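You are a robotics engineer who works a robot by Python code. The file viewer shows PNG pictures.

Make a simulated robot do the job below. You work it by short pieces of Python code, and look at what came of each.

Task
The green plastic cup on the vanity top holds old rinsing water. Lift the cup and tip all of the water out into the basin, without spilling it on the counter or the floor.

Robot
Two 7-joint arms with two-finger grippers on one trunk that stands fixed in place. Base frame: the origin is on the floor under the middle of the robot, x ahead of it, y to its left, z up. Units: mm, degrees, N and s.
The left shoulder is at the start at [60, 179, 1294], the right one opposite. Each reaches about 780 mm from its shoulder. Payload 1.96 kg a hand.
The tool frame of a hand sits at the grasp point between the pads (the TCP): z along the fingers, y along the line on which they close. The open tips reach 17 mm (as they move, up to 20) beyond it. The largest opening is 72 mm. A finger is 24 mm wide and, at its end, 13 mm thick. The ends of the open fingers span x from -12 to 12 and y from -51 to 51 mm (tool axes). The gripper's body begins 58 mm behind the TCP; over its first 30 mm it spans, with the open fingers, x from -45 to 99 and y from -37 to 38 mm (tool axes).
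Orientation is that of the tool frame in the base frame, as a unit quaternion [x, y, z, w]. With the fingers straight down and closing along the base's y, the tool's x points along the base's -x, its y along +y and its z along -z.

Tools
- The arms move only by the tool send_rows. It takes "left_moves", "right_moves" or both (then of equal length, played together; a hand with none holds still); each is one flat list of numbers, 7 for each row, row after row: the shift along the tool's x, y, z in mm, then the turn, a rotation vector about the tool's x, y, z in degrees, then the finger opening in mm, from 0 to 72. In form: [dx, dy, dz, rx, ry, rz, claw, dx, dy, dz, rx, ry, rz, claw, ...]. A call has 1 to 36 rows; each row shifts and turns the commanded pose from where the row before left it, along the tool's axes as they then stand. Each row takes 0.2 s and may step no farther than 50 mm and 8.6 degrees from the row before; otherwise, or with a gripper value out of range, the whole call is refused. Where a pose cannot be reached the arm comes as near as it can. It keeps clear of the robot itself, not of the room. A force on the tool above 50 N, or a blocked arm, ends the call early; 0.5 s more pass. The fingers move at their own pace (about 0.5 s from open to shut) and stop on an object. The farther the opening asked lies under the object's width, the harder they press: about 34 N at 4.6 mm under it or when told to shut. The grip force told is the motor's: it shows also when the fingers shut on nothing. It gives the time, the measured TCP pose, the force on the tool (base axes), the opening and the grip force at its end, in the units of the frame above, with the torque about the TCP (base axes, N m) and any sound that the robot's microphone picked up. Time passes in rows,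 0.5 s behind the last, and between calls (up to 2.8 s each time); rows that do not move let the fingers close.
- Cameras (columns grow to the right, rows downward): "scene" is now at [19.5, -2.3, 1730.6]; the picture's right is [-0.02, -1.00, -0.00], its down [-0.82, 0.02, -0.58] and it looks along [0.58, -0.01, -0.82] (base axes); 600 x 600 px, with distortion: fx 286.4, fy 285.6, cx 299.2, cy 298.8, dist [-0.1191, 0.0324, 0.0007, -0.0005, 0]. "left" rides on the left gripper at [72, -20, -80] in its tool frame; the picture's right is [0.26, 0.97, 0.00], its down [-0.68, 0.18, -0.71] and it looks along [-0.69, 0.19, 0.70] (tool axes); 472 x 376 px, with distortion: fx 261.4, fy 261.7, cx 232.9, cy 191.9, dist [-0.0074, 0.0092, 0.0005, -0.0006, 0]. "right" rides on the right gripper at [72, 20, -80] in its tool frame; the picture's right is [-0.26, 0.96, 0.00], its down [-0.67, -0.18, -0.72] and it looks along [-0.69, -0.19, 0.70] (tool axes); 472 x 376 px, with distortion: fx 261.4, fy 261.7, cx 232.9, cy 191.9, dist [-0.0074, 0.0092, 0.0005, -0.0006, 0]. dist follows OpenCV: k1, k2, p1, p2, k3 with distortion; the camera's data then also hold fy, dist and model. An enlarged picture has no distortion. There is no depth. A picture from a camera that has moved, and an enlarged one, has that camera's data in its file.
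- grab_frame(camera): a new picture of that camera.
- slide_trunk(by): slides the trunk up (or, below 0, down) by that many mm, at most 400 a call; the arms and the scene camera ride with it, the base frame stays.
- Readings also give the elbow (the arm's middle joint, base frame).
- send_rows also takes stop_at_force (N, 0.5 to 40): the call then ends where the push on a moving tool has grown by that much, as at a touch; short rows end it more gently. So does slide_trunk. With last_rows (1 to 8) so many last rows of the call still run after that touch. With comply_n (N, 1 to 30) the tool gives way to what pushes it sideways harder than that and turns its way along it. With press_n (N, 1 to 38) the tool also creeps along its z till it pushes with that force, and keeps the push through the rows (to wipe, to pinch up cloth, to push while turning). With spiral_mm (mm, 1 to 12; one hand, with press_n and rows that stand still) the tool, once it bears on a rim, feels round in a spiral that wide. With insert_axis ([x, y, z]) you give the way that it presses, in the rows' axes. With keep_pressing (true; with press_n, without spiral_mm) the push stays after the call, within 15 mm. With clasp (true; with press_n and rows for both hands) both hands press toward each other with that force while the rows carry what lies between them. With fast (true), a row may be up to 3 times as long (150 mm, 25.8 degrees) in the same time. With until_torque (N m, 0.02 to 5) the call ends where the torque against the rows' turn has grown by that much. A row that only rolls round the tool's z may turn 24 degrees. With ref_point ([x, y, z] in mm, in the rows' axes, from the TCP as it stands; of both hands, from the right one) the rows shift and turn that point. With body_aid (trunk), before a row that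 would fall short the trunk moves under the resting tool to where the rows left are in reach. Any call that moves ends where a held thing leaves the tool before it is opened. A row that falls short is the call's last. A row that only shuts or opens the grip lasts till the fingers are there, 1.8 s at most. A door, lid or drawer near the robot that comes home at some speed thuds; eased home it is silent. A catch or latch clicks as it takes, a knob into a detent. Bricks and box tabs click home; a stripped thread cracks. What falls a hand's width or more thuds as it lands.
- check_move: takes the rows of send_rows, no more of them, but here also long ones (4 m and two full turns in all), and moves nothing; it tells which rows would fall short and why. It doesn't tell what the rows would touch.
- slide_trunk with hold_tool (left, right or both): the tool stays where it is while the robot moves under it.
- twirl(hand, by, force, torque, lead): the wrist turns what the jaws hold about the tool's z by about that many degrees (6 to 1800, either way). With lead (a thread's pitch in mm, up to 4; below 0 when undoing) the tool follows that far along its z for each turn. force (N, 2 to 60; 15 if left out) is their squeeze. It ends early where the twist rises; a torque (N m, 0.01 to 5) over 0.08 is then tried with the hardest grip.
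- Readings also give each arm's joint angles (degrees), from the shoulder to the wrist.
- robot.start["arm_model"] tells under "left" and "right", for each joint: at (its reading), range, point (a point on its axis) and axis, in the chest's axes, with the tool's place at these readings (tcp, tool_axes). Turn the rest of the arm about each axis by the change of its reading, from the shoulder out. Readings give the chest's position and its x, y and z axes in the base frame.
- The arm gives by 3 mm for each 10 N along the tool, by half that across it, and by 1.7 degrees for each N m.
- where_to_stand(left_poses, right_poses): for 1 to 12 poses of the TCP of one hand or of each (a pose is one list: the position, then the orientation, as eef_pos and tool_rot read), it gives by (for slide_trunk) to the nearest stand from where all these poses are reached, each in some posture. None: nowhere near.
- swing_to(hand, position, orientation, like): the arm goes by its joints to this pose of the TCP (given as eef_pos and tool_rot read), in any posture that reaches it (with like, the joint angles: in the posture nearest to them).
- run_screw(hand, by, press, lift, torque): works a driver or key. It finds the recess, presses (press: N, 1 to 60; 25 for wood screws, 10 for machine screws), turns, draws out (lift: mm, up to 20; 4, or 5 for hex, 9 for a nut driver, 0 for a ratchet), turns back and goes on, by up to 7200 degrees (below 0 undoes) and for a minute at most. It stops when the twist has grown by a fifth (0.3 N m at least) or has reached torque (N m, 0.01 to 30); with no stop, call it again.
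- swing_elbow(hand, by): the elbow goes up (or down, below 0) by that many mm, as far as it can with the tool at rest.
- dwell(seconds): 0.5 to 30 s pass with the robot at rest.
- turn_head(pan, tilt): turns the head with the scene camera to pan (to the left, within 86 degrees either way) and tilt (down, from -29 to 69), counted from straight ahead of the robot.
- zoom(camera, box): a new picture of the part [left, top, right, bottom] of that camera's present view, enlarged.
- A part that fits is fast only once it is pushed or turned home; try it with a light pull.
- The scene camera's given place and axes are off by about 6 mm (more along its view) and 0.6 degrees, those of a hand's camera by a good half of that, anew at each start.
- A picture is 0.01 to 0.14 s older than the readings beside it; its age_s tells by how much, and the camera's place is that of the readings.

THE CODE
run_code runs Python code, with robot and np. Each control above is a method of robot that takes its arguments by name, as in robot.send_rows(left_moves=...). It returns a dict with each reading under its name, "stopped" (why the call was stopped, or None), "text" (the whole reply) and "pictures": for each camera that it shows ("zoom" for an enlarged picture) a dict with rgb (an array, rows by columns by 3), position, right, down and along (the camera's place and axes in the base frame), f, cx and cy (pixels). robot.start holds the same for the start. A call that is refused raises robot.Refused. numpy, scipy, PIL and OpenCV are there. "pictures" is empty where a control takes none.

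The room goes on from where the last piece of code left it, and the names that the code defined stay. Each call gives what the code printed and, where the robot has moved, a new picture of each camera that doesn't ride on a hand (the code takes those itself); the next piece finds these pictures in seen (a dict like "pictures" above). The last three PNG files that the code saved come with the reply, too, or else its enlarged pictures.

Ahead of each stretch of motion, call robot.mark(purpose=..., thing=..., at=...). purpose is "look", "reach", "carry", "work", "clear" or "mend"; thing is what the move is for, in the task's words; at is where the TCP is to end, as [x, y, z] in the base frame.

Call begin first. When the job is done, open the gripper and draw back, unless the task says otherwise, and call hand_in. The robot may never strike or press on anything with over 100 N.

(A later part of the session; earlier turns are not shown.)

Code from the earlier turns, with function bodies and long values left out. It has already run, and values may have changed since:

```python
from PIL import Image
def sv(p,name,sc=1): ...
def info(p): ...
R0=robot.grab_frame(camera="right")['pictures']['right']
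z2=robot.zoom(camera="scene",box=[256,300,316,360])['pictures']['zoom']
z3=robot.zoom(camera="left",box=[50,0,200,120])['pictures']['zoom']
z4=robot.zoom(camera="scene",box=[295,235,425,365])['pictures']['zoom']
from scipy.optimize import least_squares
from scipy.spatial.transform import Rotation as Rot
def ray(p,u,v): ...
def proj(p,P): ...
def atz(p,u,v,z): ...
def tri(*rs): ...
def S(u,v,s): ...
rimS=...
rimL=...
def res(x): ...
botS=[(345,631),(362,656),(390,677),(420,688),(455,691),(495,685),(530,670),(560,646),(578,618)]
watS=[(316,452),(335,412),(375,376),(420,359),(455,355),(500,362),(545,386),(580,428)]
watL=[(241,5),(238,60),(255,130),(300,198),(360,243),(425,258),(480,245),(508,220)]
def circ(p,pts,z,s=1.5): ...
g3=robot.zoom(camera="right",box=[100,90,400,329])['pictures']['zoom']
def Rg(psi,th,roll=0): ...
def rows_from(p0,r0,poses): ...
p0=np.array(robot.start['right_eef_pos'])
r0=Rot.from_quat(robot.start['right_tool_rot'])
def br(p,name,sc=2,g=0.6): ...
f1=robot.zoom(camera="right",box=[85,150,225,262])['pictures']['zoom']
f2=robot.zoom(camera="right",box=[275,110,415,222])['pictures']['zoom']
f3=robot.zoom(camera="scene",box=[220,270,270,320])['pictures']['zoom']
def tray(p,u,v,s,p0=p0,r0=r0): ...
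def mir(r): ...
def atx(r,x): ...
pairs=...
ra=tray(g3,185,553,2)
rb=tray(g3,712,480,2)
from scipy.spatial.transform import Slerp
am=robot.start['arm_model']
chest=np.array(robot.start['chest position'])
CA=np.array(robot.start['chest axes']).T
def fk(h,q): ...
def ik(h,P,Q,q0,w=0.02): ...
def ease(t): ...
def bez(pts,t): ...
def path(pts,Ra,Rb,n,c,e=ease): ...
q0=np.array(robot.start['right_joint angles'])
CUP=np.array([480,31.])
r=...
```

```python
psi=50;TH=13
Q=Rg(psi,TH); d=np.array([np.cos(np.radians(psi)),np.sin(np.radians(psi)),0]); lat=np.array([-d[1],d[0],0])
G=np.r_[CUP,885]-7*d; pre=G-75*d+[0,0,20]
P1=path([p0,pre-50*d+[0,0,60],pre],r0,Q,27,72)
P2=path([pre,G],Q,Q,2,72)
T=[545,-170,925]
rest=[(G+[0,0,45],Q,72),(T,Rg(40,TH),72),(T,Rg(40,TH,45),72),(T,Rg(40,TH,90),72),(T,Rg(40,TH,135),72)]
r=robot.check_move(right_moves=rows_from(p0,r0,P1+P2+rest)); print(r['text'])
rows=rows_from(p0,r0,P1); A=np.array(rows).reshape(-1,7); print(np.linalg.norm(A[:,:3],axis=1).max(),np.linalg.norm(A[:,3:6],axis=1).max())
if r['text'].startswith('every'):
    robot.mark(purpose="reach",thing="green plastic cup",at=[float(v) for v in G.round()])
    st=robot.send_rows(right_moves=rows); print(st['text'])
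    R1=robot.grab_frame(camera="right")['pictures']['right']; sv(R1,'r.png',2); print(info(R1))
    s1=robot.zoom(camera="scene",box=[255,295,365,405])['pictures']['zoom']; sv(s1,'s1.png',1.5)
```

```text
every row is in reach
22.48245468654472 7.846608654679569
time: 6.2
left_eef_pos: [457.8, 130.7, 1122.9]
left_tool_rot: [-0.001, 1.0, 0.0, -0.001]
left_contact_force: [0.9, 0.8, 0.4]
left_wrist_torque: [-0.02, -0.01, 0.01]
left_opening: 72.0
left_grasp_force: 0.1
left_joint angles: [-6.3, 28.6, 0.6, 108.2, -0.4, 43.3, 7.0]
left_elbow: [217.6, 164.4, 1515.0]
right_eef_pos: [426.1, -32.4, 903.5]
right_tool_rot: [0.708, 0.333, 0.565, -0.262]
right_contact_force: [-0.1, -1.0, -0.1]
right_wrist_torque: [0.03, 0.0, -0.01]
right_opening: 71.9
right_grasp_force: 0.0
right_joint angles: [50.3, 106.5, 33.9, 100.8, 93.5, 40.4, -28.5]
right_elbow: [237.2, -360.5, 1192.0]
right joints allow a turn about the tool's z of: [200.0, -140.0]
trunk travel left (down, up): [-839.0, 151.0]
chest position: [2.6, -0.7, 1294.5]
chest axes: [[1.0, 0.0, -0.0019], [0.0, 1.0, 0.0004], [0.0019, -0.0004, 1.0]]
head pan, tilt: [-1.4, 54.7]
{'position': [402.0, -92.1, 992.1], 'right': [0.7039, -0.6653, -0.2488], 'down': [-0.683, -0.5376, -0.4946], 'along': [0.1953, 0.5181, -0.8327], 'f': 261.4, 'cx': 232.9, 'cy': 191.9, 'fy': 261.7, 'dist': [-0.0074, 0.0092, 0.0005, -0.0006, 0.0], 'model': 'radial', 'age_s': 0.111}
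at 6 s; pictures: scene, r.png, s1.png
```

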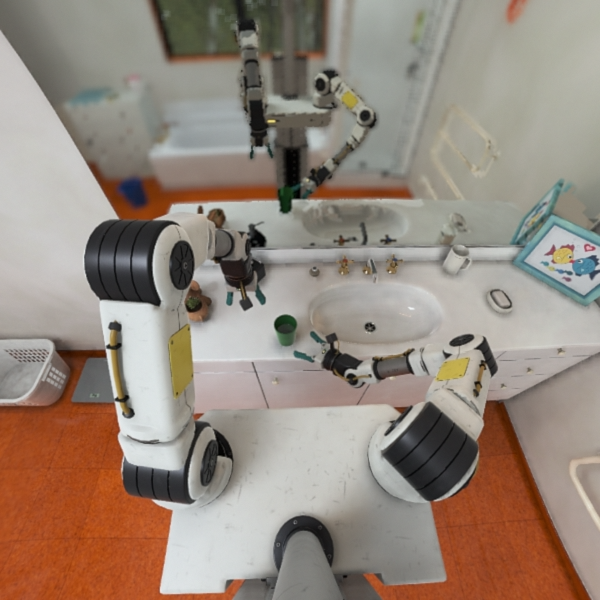

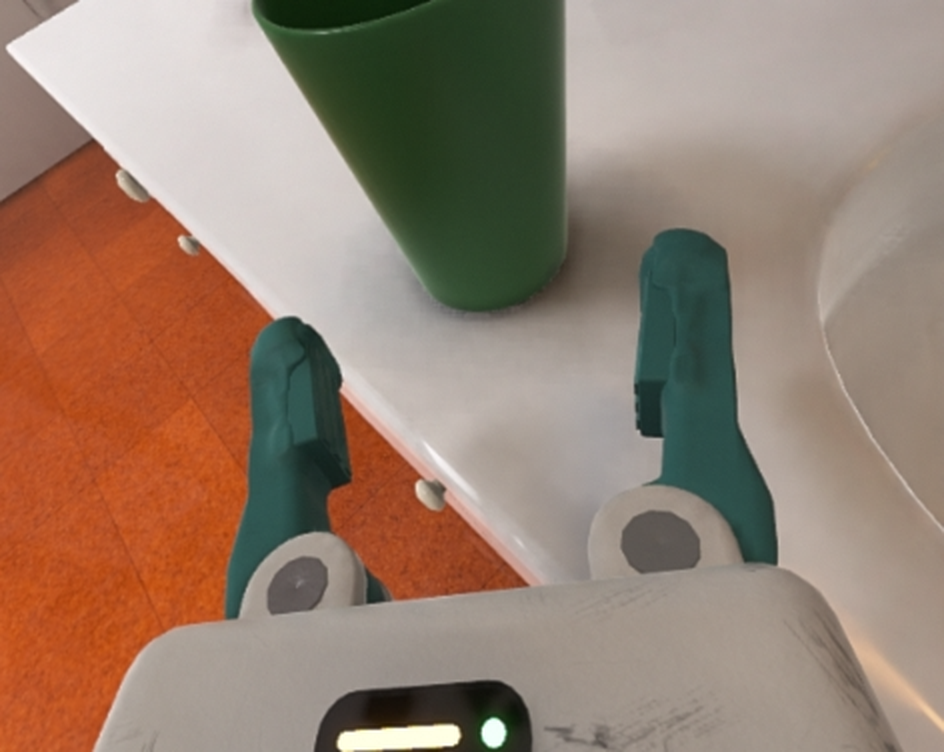

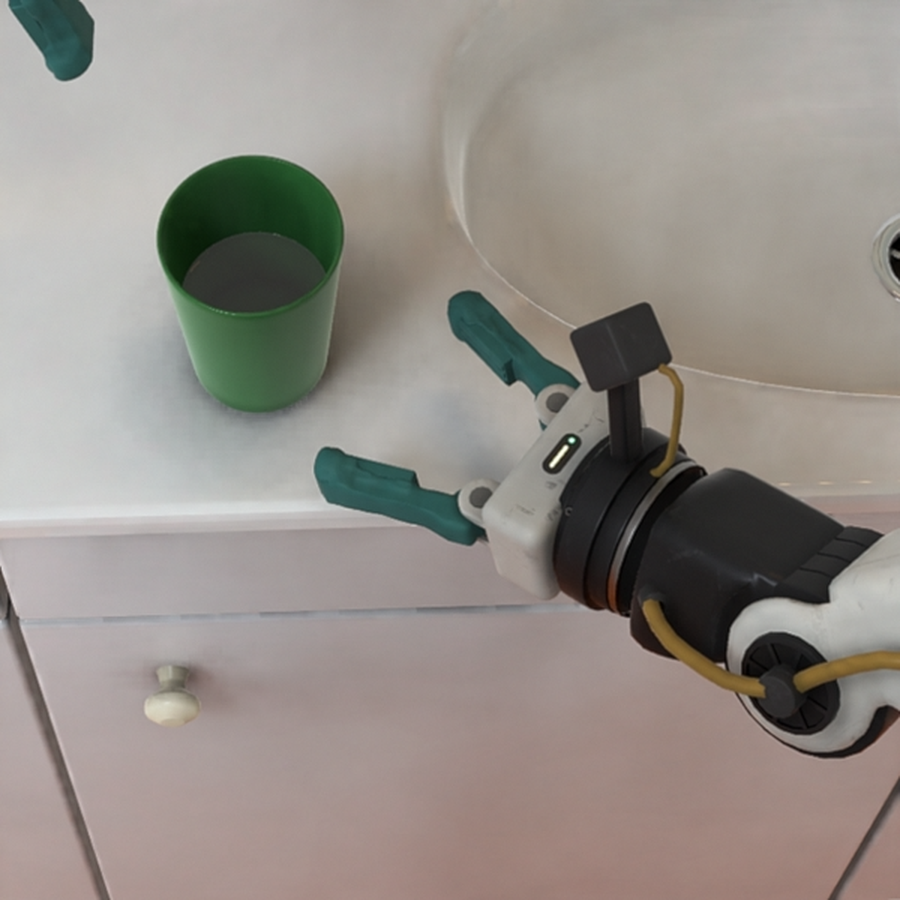

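```python
s2=robot.zoom(camera="scene",box=[288,322,348,382])['pictures']['zoom']; br(s2,'s2.png',1.5,.7); print(info(s2))
r2=robot.zoom(camera="right",box=[105,0,325,175])['pictures']['zoom']; br(r2,'r2.png',2,.7); print(info(r2))
r3=robot.zoom(camera="right",box=[100,137,400,376])['pictures']['zoom']; br(r3,'r3.png',2,.7); print(info(r3))
```

```text
{'position': [19.0, -2.5, 1731.2], 'right': [-0.0237, -0.9997, -0.0004], 'down': [-0.8171, 0.0196, -0.5762], 'along': [0.576, -0.0134, -0.8173], 'f': 2807.3, 'cx': 112.6, 'cy': -228.4, 'age_s': 0.112}
{'position': [402.0, -92.1, 992.1], 'right': [0.7039, -0.6653, -0.2488], 'down': [-0.683, -0.5376, -0.4946], 'along': [0.1953, 0.5181, -0.8327], 'f': 560.0, 'cx': 274.0, 'cy': 411.7, 'age_s': 0.111}
{'position': [402.0, -92.1, 992.1], 'right': [0.7039, -0.6653, -0.2488], 'down': [-0.683, -0.5376, -0.4946], 'along': [0.1953, 0.5181, -0.8327], 'f': 410.5, 'cx': 208.8, 'cy': 86.9, 'age_s': 0.111}
at 6 s; pictures: s2.png, r2.png, r3.png
```

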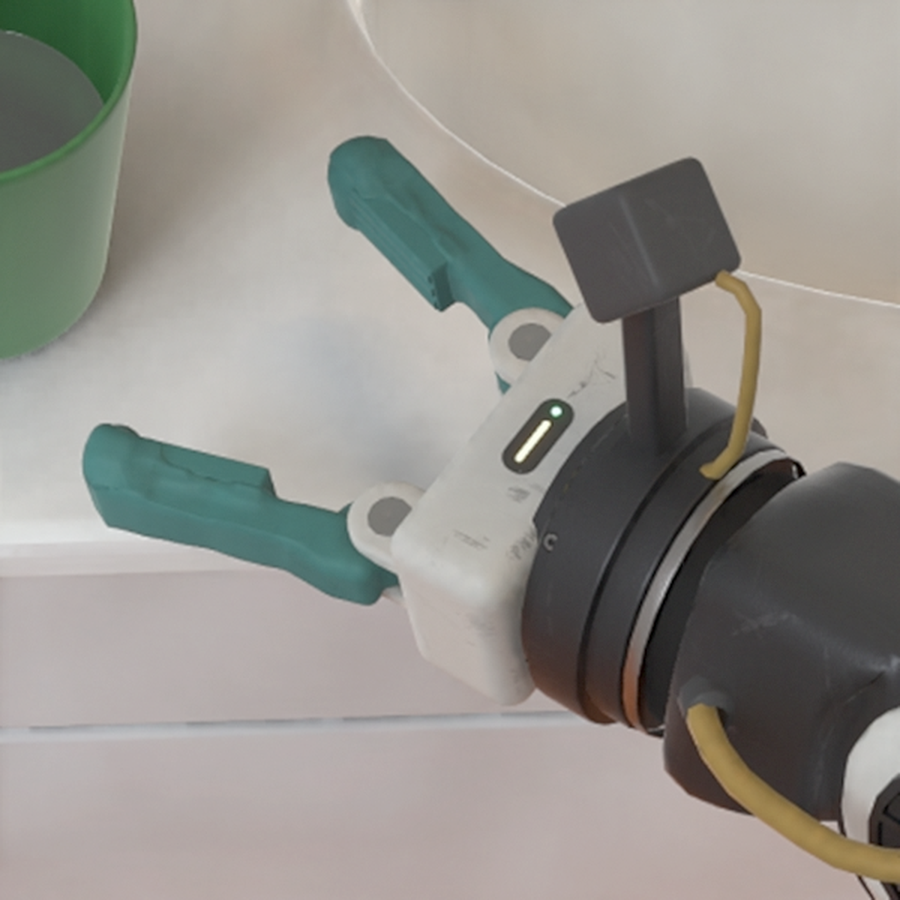

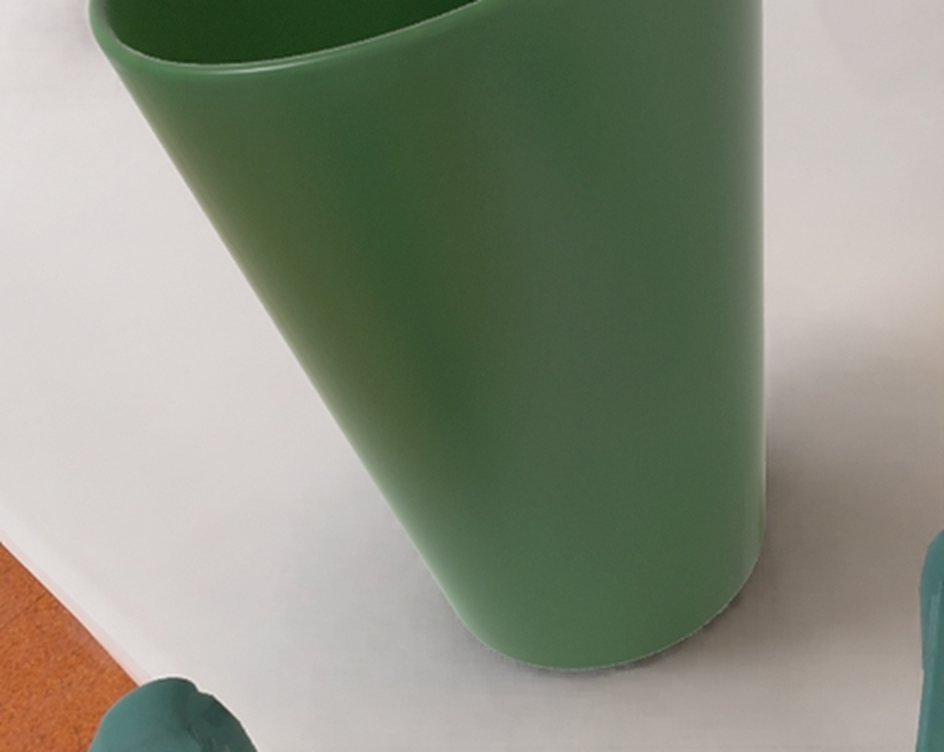

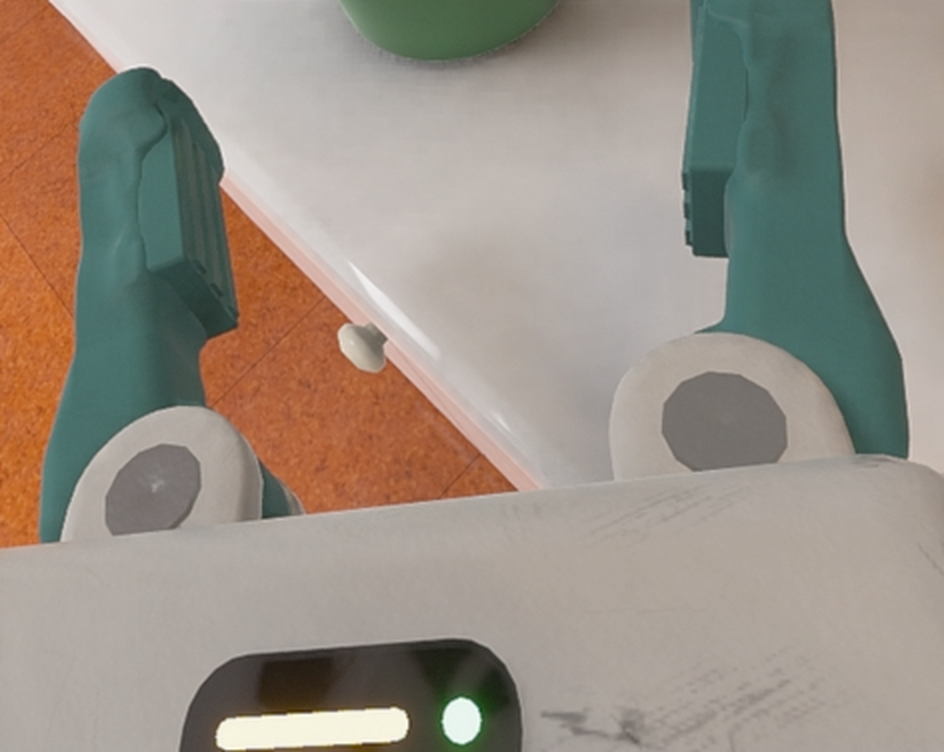

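```python
p1=np.array(st['right_eef_pos']); r1=Rot.from_quat(st['right_tool_rot'])
def cor(p,e):
    M=np.c_[p['right'],p['down'],p['along']]; M2=M@Rot.from_rotvec(np.radians(e[3:])).as_matrix()
    q=dict(p); q['position']=np.array(p['position'])+M@e[:3]; q['right'],q['down'],q['along']=M2.T; return q
def perp(p,uv,s,P):
    o,d=ray(p,*S(*uv,s)); return np.cross(P-o,d)
botR=[(475,637),(505,657),(545,667),(590,668),(640,658),(690,636),(730,603),(755,568)]
rimR=[(98,12),(115,42),(160,66),(230,71),(300,63),(380,42),(450,19)]
sideR=[(150,127),(230,253),(310,380),(390,510),(450,603),(762,20),(763,150),(764,300),(765,450)]
def full(x):
    cx,cy,z0,R0_,z1,R1_,zw,Rw=x[:8]; eS,eL,eR=x[8:14],x[14:20],x[20:26]; pv,hl,led=x[26:29],x[29:32],x[32:35]; ties=x[35:].reshape(-1,3)
    r=[]
    def ring(p,pts,s,z,R,sg):
        for u,v in pts:
            P=atz(p,*S(u,v,s),z); r.append((np.hypot(P[0]-cx,P[1]-cy)-R)/sg)
    a,b,c=cor(z2,eS),cor(z3,eL),cor(r2,eR)
    ring(a,rimS,1.5,z1-1,R1_,.8);ring(b,rimL,1.5,z1-1,R1_,.6);ring(a,botS,1.5,z0,R0_,.8);ring(c,botR,2,z0,R0_,.6);ring(c,rimR,2,z1,R1_-1.2,1)
    ring(a,watS,1.5,zw,Rw,.8);ring(b,watL,1.5,zw,Rw,.6)
    for u,v in sideR:
        o,dd=ray(c,*S(u,v,2)); P=o+np.linspace(100,260,641)[:,None]*dd
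        r.append(np.min(np.hypot(P[:,0]-cx,P[:,1]-cy)-(R0_+(R1_-R0_)*(P[:,2]-z0)/(z1-z0)))/.5)
    W=lambda v:p1+r1.apply(v); m=np.array([1,-1,1]); mx=np.array([-1,1,1])
    a,c=cor(s2,eS),cor(r3,eR)
    for P,us,ur in((pv,(530,343),(725,424)),(pv*m,(390,516),(153,490)),(hl,(433,273),(692,170)),(hl*m,(268,468),(186,261)),(hl*mx,(441,310),(695,256)),(hl*m*mx,None,(238,327)),(led,(555,411),(462,721))):
        if us: r+=list(perp(a,us,1.5,W(P))/.7)
        r+=list(perp(c,ur,2,W(P))/.3)
    for P,(us,ur) in zip(ties,(((508,636),(438,117)),((341,183),(598,381)))):
        r+=list(perp(cor(z4,eS),us,1.5,P)/1.5)+list(perp(cor(R0,eR),ur,2,P)/1.5)
    r+=list(eS/[4,4,7,.4,.4,.4])+list(eL/[2.5,2.5,3.5,.3,.3,.3])+list(eR/[2.5,2.5,3.5,.3,.3,.3])
    return np.array(r)
x0=np.r_[480,31,840,30,940,37.5,888,31,np.zeros(18),17,21,-55,8,28,-20,35,8,-75,594,-304,703,769,-199,923]
s=least_squares(full,x0); x=s.x
sd=np.sqrt(np.diag(np.linalg.inv(s.jac.T@s.jac)))
np.set_printoptions(suppress=True,precision=2)
print('cup',x[:8],sd[:8]);print(x[8:26].reshape(3,6));print(x[26:].reshape(-1,3));print(np.abs(s.fun).max(),np.sqrt(np.mean(s.fun**2)))
eS,eL,eR=x[8:14],x[14:20],x[20:26]; cupfit=x[:8].copy()
print('cmd',pre,'meas',p1,np.degrees((Q.inv()*r1).as_rotvec()))
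print('basin',[atz(cor(z4,eS),*S(u,v,1.5),x[2]).round()[:2].tolist() for u,v in[(100,520),(120,615),(200,688),(350,735),(550,750),(800,730),(400,323),(220,365),(130,440),(600,322),(800,350)]])
print('spout tip',tri(ray(cor(z4,eS),*S(545,330,1.5)),ray(cor(R0,eR),*S(464,310,2))))
```

```text
cup [480.    34.58 849.96  29.21 948.99  37.07 898.83  30.7 ] [1.1  1.2  1.3  0.35 0.91 0.22 1.59 0.48]
[[-3.63  0.31  0.31  0.35 -0.    0.18]
 [ 1.3   2.12 -2.09 -0.04  0.11  0.06]
 [-3.28  0.32 -1.12  0.08  0.   -0.11]]
[[   9.45   24.94  -49.41]
 [   7.33   28.95  -20.4 ]
 [  25.55    6.54  -71.36]
 [ 591.24 -301.81  715.4 ]
 [ 793.64 -200.68  901.75]]
1.310036098127313 0.3427895191347539
cmd [427.29 -31.82 905.  ] meas [426.1 -32.4 903.5] [ 0.07  0.04 -0.33]
basin [[594.0, -51.0], [534.0, -58.0], [489.0, -97.0], [460.0, -171.0], [449.0, -271.0], [457.0, -400.0], [728.0, -234.0], [700.0, -125.0], [648.0, -70.0], [725.0, -352.0], [701.0, -464.0]]
spout tip (array([ 687.3, -302.6,  892.9]), [1.2, 1.2])
at 6 s; pictures: none, as the robot has not moved
```

```python
CUP=cupfit[:2].copy(); ZC=cupfit[2]
G=np.r_[CUP,ZC+43]-8*d
def cur(st): return np.array(st['right_eef_pos']),Rot.from_quat(st['right_tool_rot'])
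def brief(st): print({k:st[k] for k in st if k.startswith('right') or k in('time','stopped') or 'sound' in k})
P=path([p1,G-40*d,G],Q,Q,8,72)
robot.mark(purpose="reach",thing="green plastic cup",at=[float(v) for v in G.round()])
st=robot.send_rows(right_moves=rows_from(p1,Q,P)); brief(st); print(G)
R2=robot.grab_frame(camera="right")['pictures']['right']; br(R2,'r.png',2,.7)
s3=robot.zoom(camera="scene",box=[260,300,330,370])['pictures']['zoom']; br(s3,'s3.png',1.5,.7)
```

```text
{'stopped': None, 'time': 8.1, 'right_eef_pos': [475.6, 29.6, 893.2], 'right_tool_rot': [0.709, 0.333, 0.564, -0.261], 'right_contact_force': [-0.2, -0.1, -0.4], 'right_wrist_torque': [-0.01, -0.01, -0.02], 'right_opening': 71.9, 'right_grasp_force': 0.1, 'right_joint angles': [38.7, 113.5, 43.3, 88.0, 98.1, 35.2, -28.6], 'right_elbow': [258.5, -311.1, 1166.6], "right joints allow a turn about the tool's z of": [200.0, -150.0]}
[474.85  28.45 892.96]
at 8 s; pictures: scene, r.png, s3.png
```

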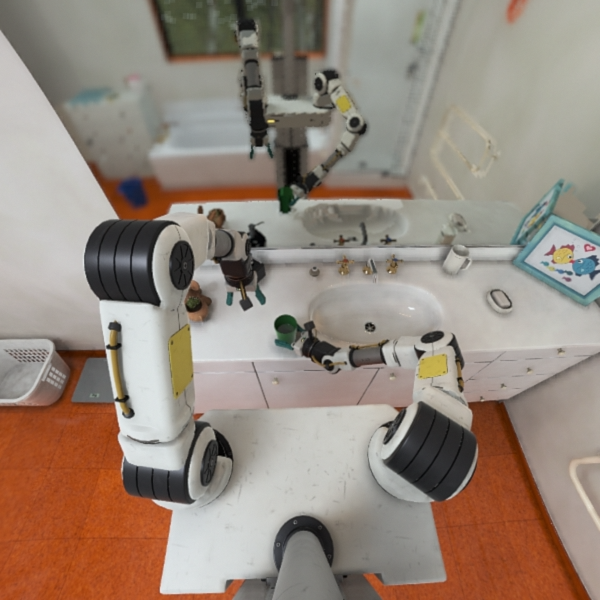

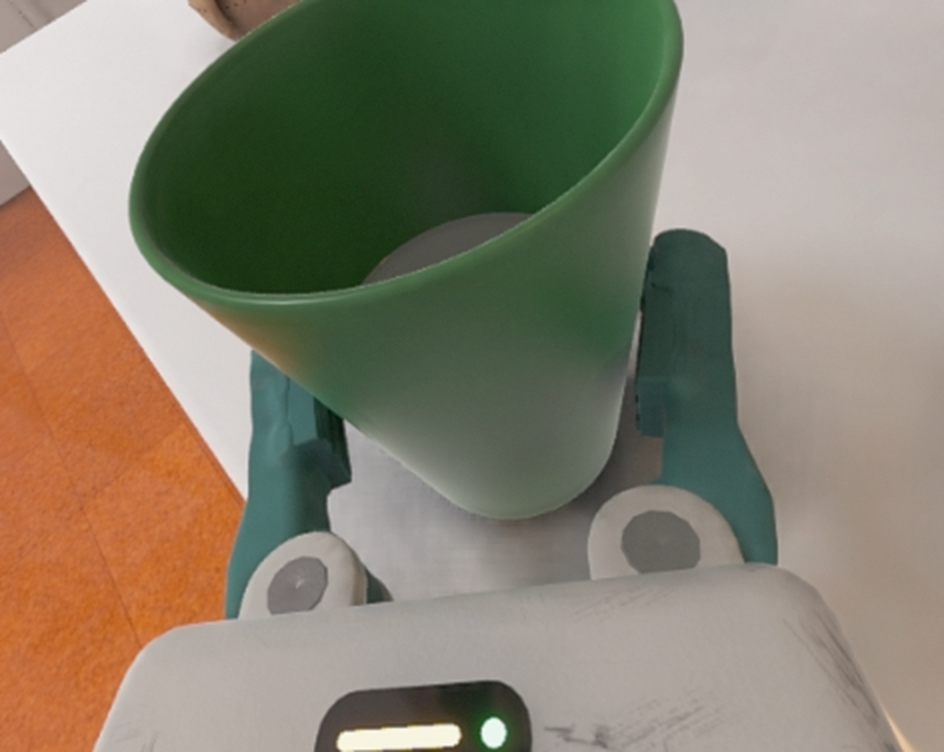

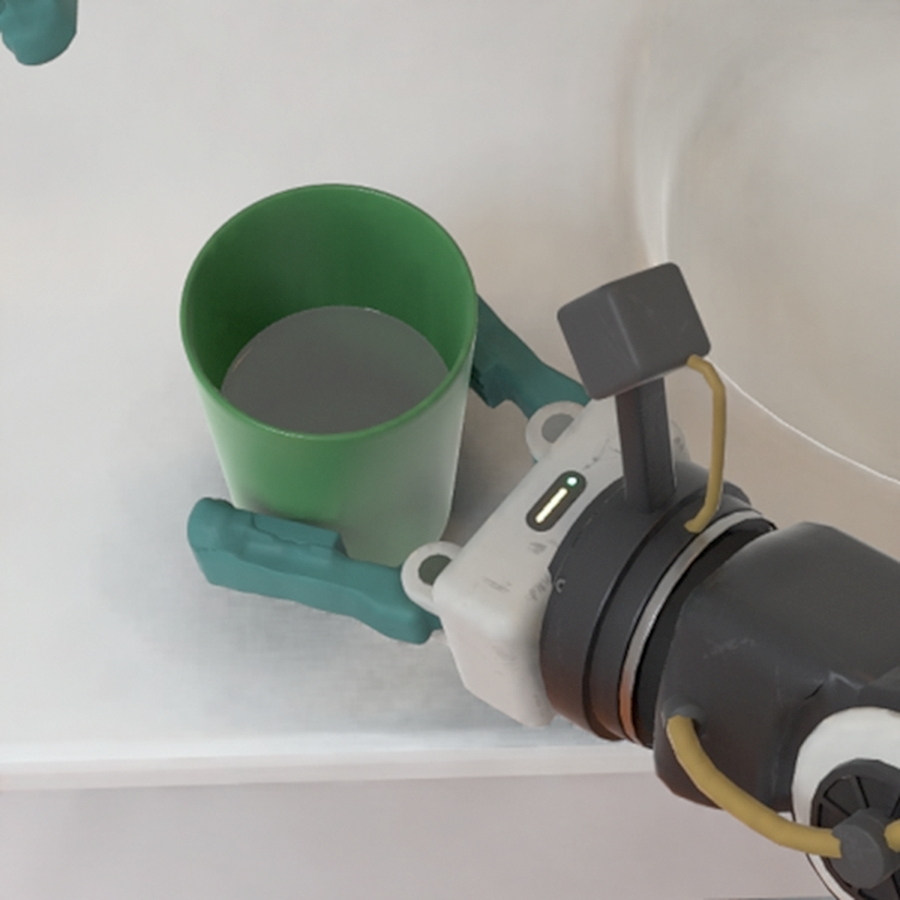

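```python
GRIP=64
st=robot.send_rows(right_moves=[0,0,0,0,0,0,GRIP]*2); brief(st)
R3=robot.grab_frame(camera="right")['pictures']['right']; br(R3,'r.png',2,.7)
s4=robot.zoom(camera="scene",box=[260,300,330,370])['pictures']['zoom']; br(s4,'s3.png',1.5,.7)
```

```text
{'stopped': 'stopped in row 2 (right hand): the held thing left the tool; the commanded pose is now the measured one', 'time': 9.7, 'right_eef_pos': [475.6, 28.4, 893.6], 'right_tool_rot': [0.71, 0.329, 0.565, -0.262], 'right_contact_force': [-0.6, 0.2, -1.6], 'right_mean force': [0.18, -0.06, 0.01], 'right_wrist_torque': [-0.03, 0.02, -0.01], 'right_opening': 65.1, 'right_grasp_force': 19.4, 'right_joint angles': [38.7, 113.6, 43.4, 87.9, 98.0, 35.3, -28.2], 'right_elbow': [258.9, -307.2, 1161.1], "right joints allow a turn about the tool's z of": [200.0, -150.0]}
at 10 s; pictures: scene, r.png, s3.png
```

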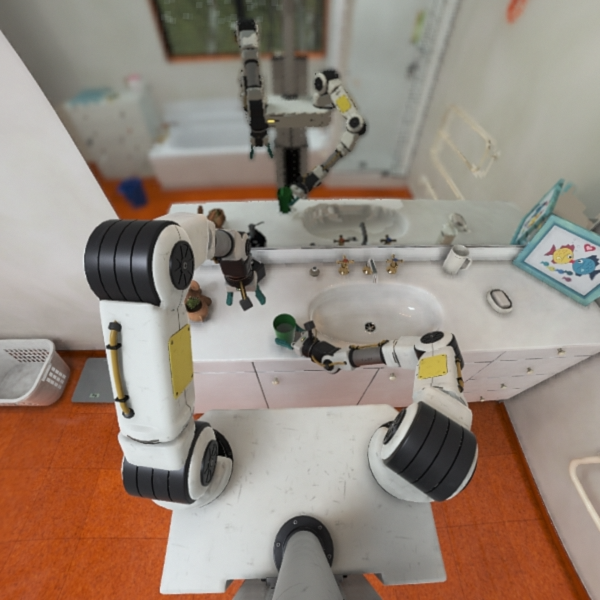

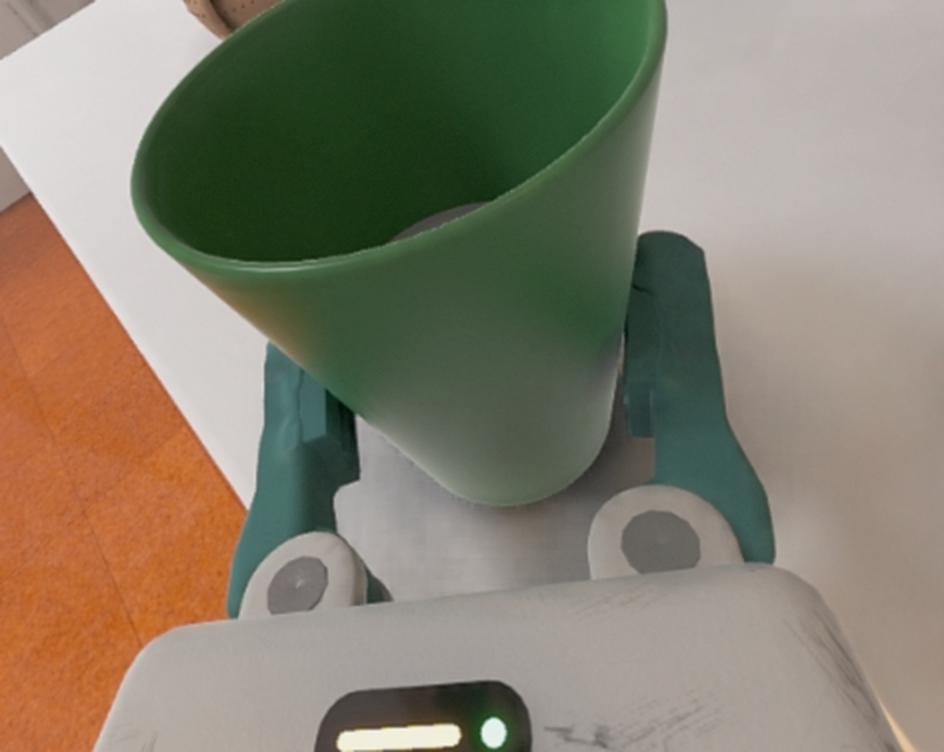

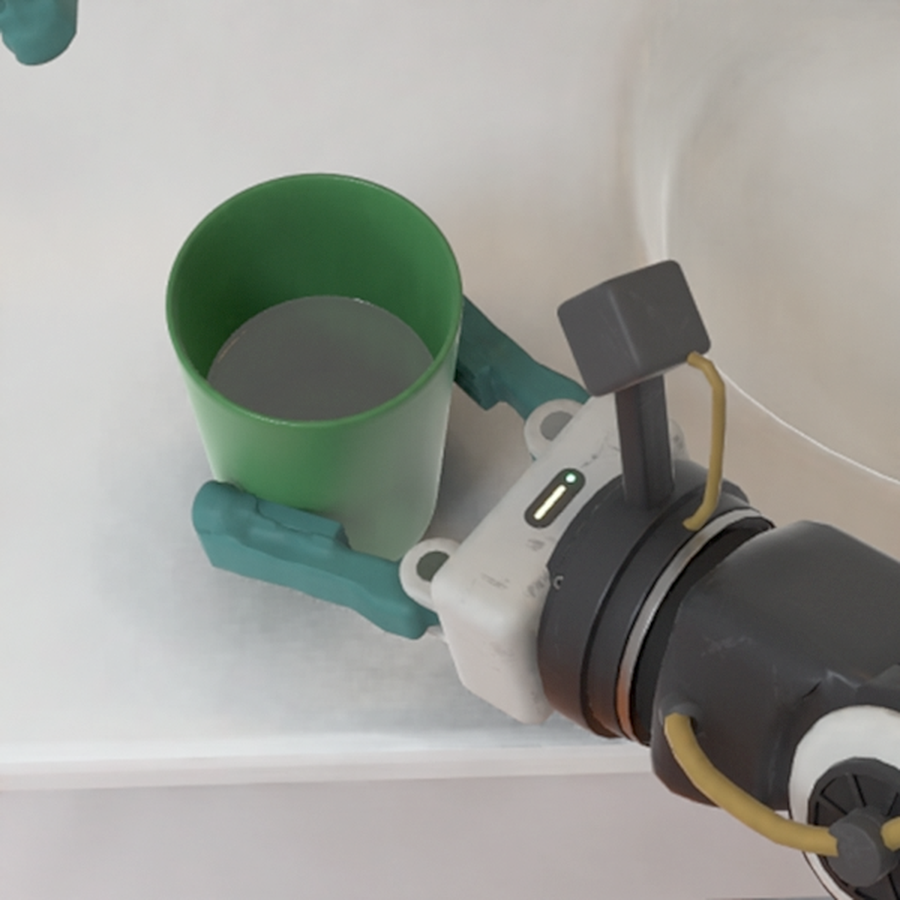

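```python
print(st['text'])
def gmask(p):
    a=p['rgb'].astype(float); return (a[...,1]>a[...,0]*1.15)&(a[...,1]>a[...,2]*1.2)
st2=robot.dwell(seconds=1.0); brief(st2)
R4=robot.grab_frame(camera="right")['pictures']['right']; br(R4,'r.png',2,.7)
s5=robot.zoom(camera="scene",box=[260,300,330,370])['pictures']['zoom']; br(s5,'s3.png',1.5,.7)
r5=robot.zoom(camera="right",box=[265,105,405,217])['pictures']['zoom']; br(r5,'r5.png',2,.6)
for p in (s3,s4,s5):
    m=gmask(p); m[:80]=False; ys,xs=np.nonzero(m); print(xs.min(),ys.min())
```

```text
time: 9.7
left_eef_pos: [457.9, 130.9, 1122.9]
left_tool_rot: [-0.001, 1.0, 0.0, -0.001]
left_contact_force: [0.4, 0.1, 0.3]
left_mean force: [-0.17, -0.03, 0.02]
left_wrist_torque: [-0.01, -0.02, 0.01]
left_opening: 72.0
left_grasp_force: 0.0
left_joint angles: [-6.3, 28.5, 0.6, 108.2, -0.4, 43.3, 7.0]
left_elbow: [217.6, 164.4, 1515.0]
right_eef_pos: [475.6, 28.4, 893.6]
right_tool_rot: [0.71, 0.329, 0.565, -0.262]
right_contact_force: [-0.6, 0.2, -1.6]
right_mean force: [0.18, -0.06, 0.01]
right_wrist_torque: [-0.03, 0.02, -0.01]
right_opening: 65.1
right_grasp_force: 19.4
right_joint angles: [38.7, 113.6, 43.4, 87.9, 98.0, 35.3, -28.2]
right_elbow: [258.9, -307.2, 1161.1]
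right joints allow a turn about the tool's z of: [200.0, -150.0]
trunk travel left (down, up): [-839.0, 151.0]
chest position: [2.9, -0.5, 1294.5]
chest axes: [[1.0, 0.0, -0.0021], [0.0, 1.0, 0.0002], [0.0021, -0.0002, 1.0]]
head pan, tilt: [-1.4, 54.7]
stopped in row 2 (right hand): the held thing left the tool; the commanded pose is now the measured one
{'stopped': None, 'time': 10.7, 'right_eef_pos': [475.6, 28.2, 893.8], 'right_tool_rot': [0.71, 0.33, 0.564, -0.263], 'right_contact_force': [-0.6, -0.4, 0.6], 'right_mean force': [0.36, 0.06, -0.25], 'right_wrist_torque': [0.0, -0.06, 0.02], 'right_opening': 65.1, 'right_grasp_force': 2.5, 'right_joint angles': [38.8, 113.6, 43.4, 87.9, 98.0, 35.3, -28.1], 'right_elbow': [262.6, -307.6, 1164.5]}
120 123
110 116
110 117
at 11 s; pictures: scene, r.png, s3.png, r5.png
```

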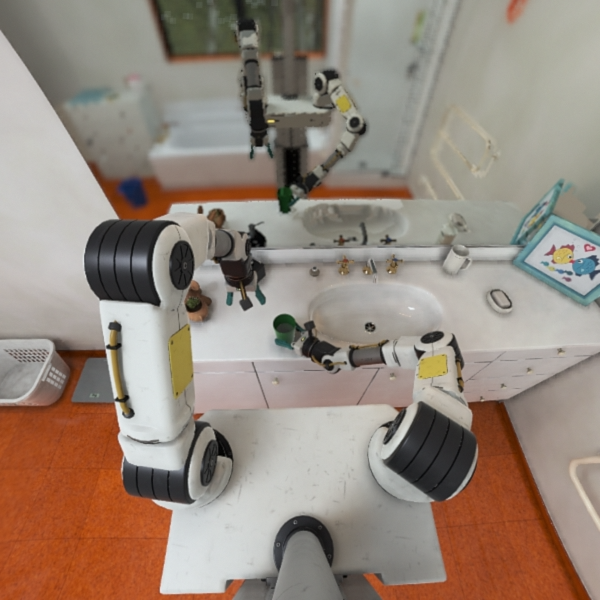

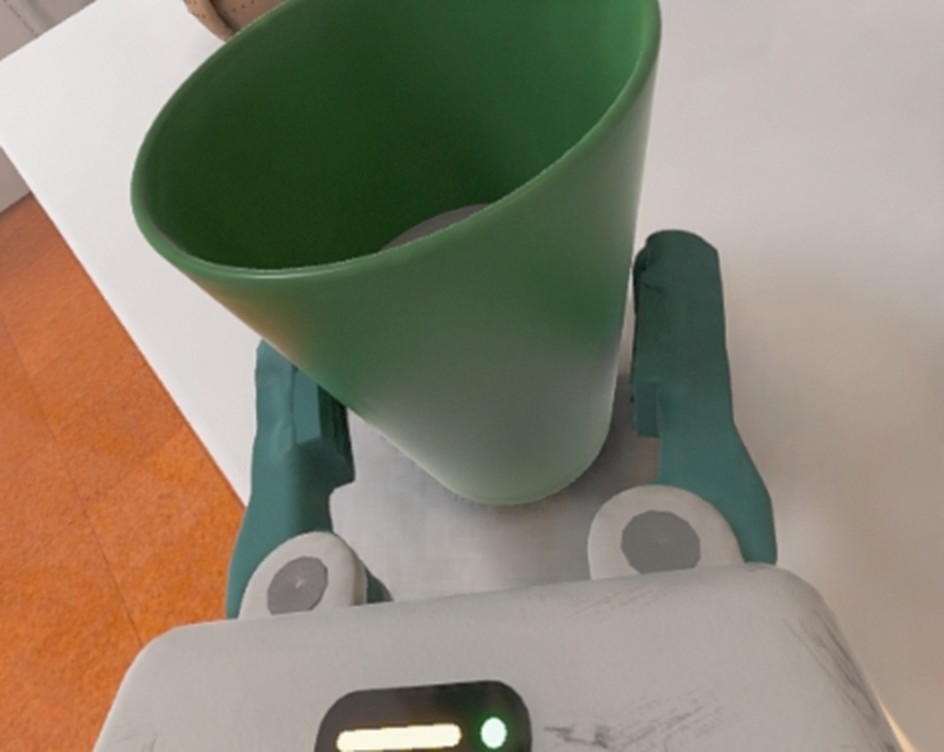

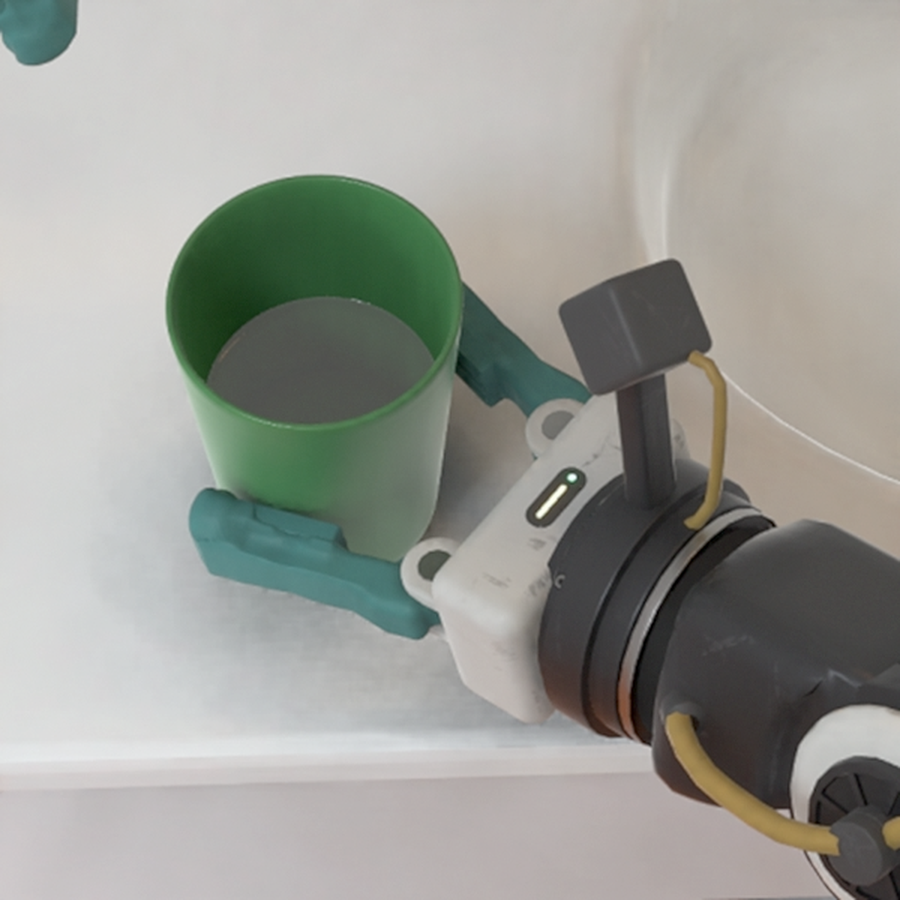

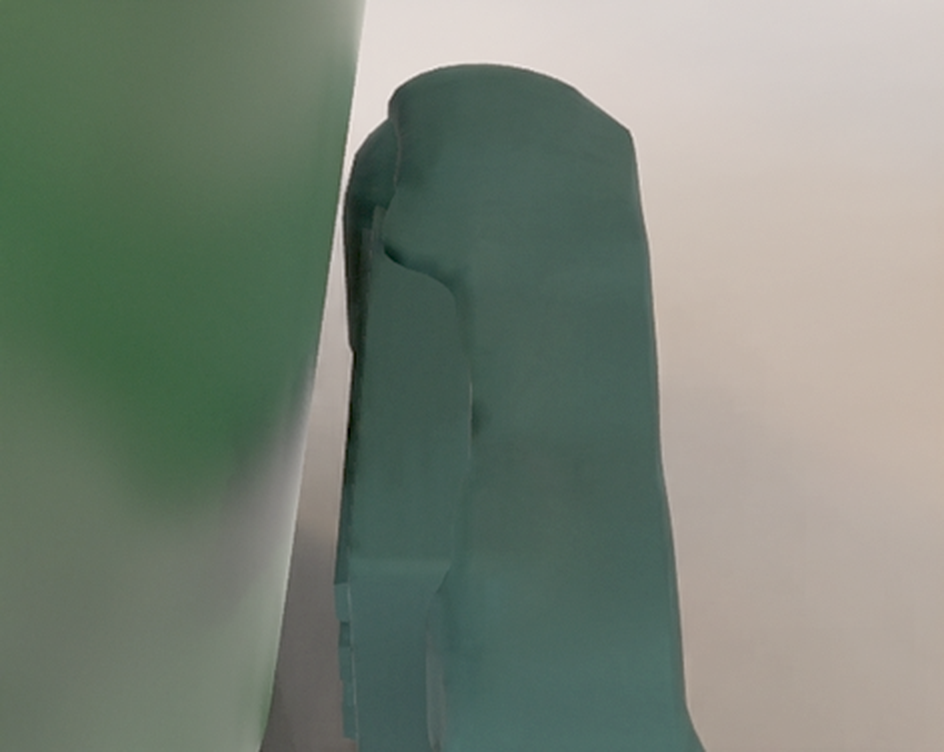

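```python
g=robot.grab_frame(camera="right"); print(g.keys(), g['text'][:600]); R5=g['pictures']['right']
ims=[(255*(p['rgb']/255.)**.6).astype(np.uint8) for p in (R2,R3,R4,R5)]
top=np.hstack([i[105:260,295:395] for i in ims]); bot=np.hstack([i[150:305,105:205] for i in ims])
Image.fromarray(np.vstack([top,bot])).resize((1400,1085),Image.LANCZOS).save('cmp.png')
def rimfit(p,pts,stt,s=2):
    c=cor(p,eR); pp,rr=cur(stt)
    def f(x):
        return [np.hypot(*(atz(c,*S(u,v,s),x[2])[:2]-x[:2]))-36.0 for u,v in pts]
    t=least_squares(f,[480,35,949]); return t.x, rr.inv().apply(t.x-pp), np.abs(t.fun).max()
print(rimfit(R2,[(297,5),(200,78),(140,180),(150,250),(220,297),(320,299),(450,263),(560,205),(640,125),(676,45)],{'right_eef_pos':[475.6,29.6,893.2],'right_tool_rot':[0.709,0.333,0.564,-0.261]}))
print(rimfit(R3,[(283,5),(200,68),(141,170),(152,226),(220,266),(320,264),(450,226),(560,160),(630,90),(661,20)],st))
print(rimfit(R4,[(283,5),(200,66),(139,175),(152,232),(220,272),(320,271),(450,230),(560,163),(630,85),(656,15)],st2))
```

```text
dict_keys(['stopped', 'text', 'taken', 'pictures']) taken
(array([479.79,  35.34, 948.83]), array([55.78, -0.17, -5.75]), np.float64(0.4236114996654763))
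(array([483.17,  38.54, 949.44]), array([57.25, -0.79, -0.23]), np.float64(0.45126763949727433))
(array([482.49,  38.22, 949.66]), array([57.15, -1.25, -0.82]), np.float64(0.4767416761050356))
at 11 s; pictures: cmp.png
```

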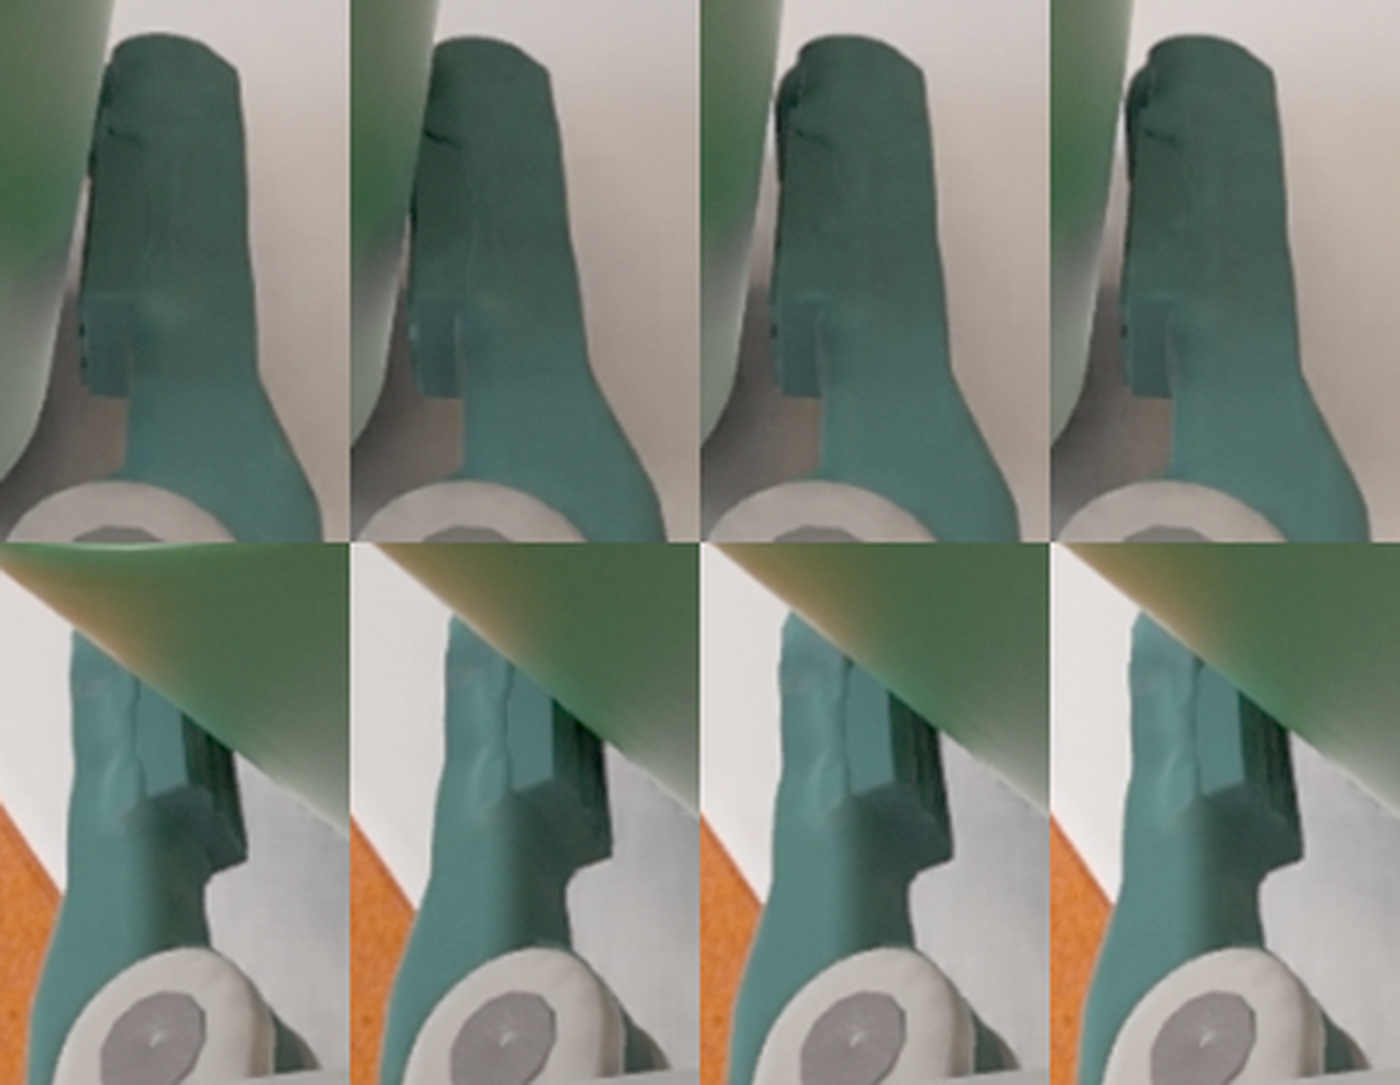

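```python
GRIP=61.5
robot.mark(purpose="mend",thing="green plastic cup",at=[float(v) for v in G.round()])
st=robot.send_rows(right_moves=[0,0,0,0,0,0,GRIP]*2); brief(st)
Ra=robot.grab_frame(camera="right")['pictures']['right']
st2=robot.send_rows(right_moves=[0,0,0,0,0,0,GRIP]*2); brief(st2)
Rb=robot.grab_frame(camera="right")['pictures']['right']
def grid(ps,name):
    ims=[(255*(p['rgb']/255.)**.7).astype(np.uint8)[:300,40:400] for p in ps]
    Image.fromarray(np.vstack([np.hstack(ims[:2]),np.hstack(ims[2:])])).resize((1440,1200),Image.LANCZOS).save(name)
grid([R3,R4,Ra,Rb],'cmp.png')
s6=robot.zoom(camera="scene",box=[260,300,330,370])['pictures']['zoom']; br(s6,'s3.png',1.5,.7)
```

```text
{'stopped': None, 'time': 11.2, 'right_eef_pos': [475.6, 28.2, 893.8], 'right_tool_rot': [0.71, 0.33, 0.564, -0.263], 'right_contact_force': [0.2, -0.2, -0.5], 'right_mean force': [-0.13, 0.36, 0.23], 'right_wrist_torque': [-0.03, 0.0, 0.0], 'right_opening': 65.1, 'right_grasp_force': 22.4, 'right_joint angles': [38.8, 113.5, 43.4, 87.9, 98.0, 35.2, -28.1], 'right_elbow': [262.6, -307.6, 1164.5], "right joints allow a turn about the tool's z of": [200.0, -150.0]}
{'stopped': None, 'time': 11.7, 'right_eef_pos': [475.6, 28.2, 893.8], 'right_tool_rot': [0.71, 0.33, 0.564, -0.263], 'right_contact_force': [0.1, 0.0, 0.7], 'right_mean force': [0.0, 0.25, 0.42], 'right_wrist_torque': [-0.02, -0.01, -0.01], 'right_opening': 65.1, 'right_grasp_force': 21.8, 'right_joint angles': [38.8, 113.5, 43.4, 87.9, 98.0, 35.2, -28.1], 'right_elbow': [262.6, -307.6, 1164.5], "right joints allow a turn about the tool's z of": [200.0, -150.0]}
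at 12 s; pictures: scene, cmp.png, s3.png
```

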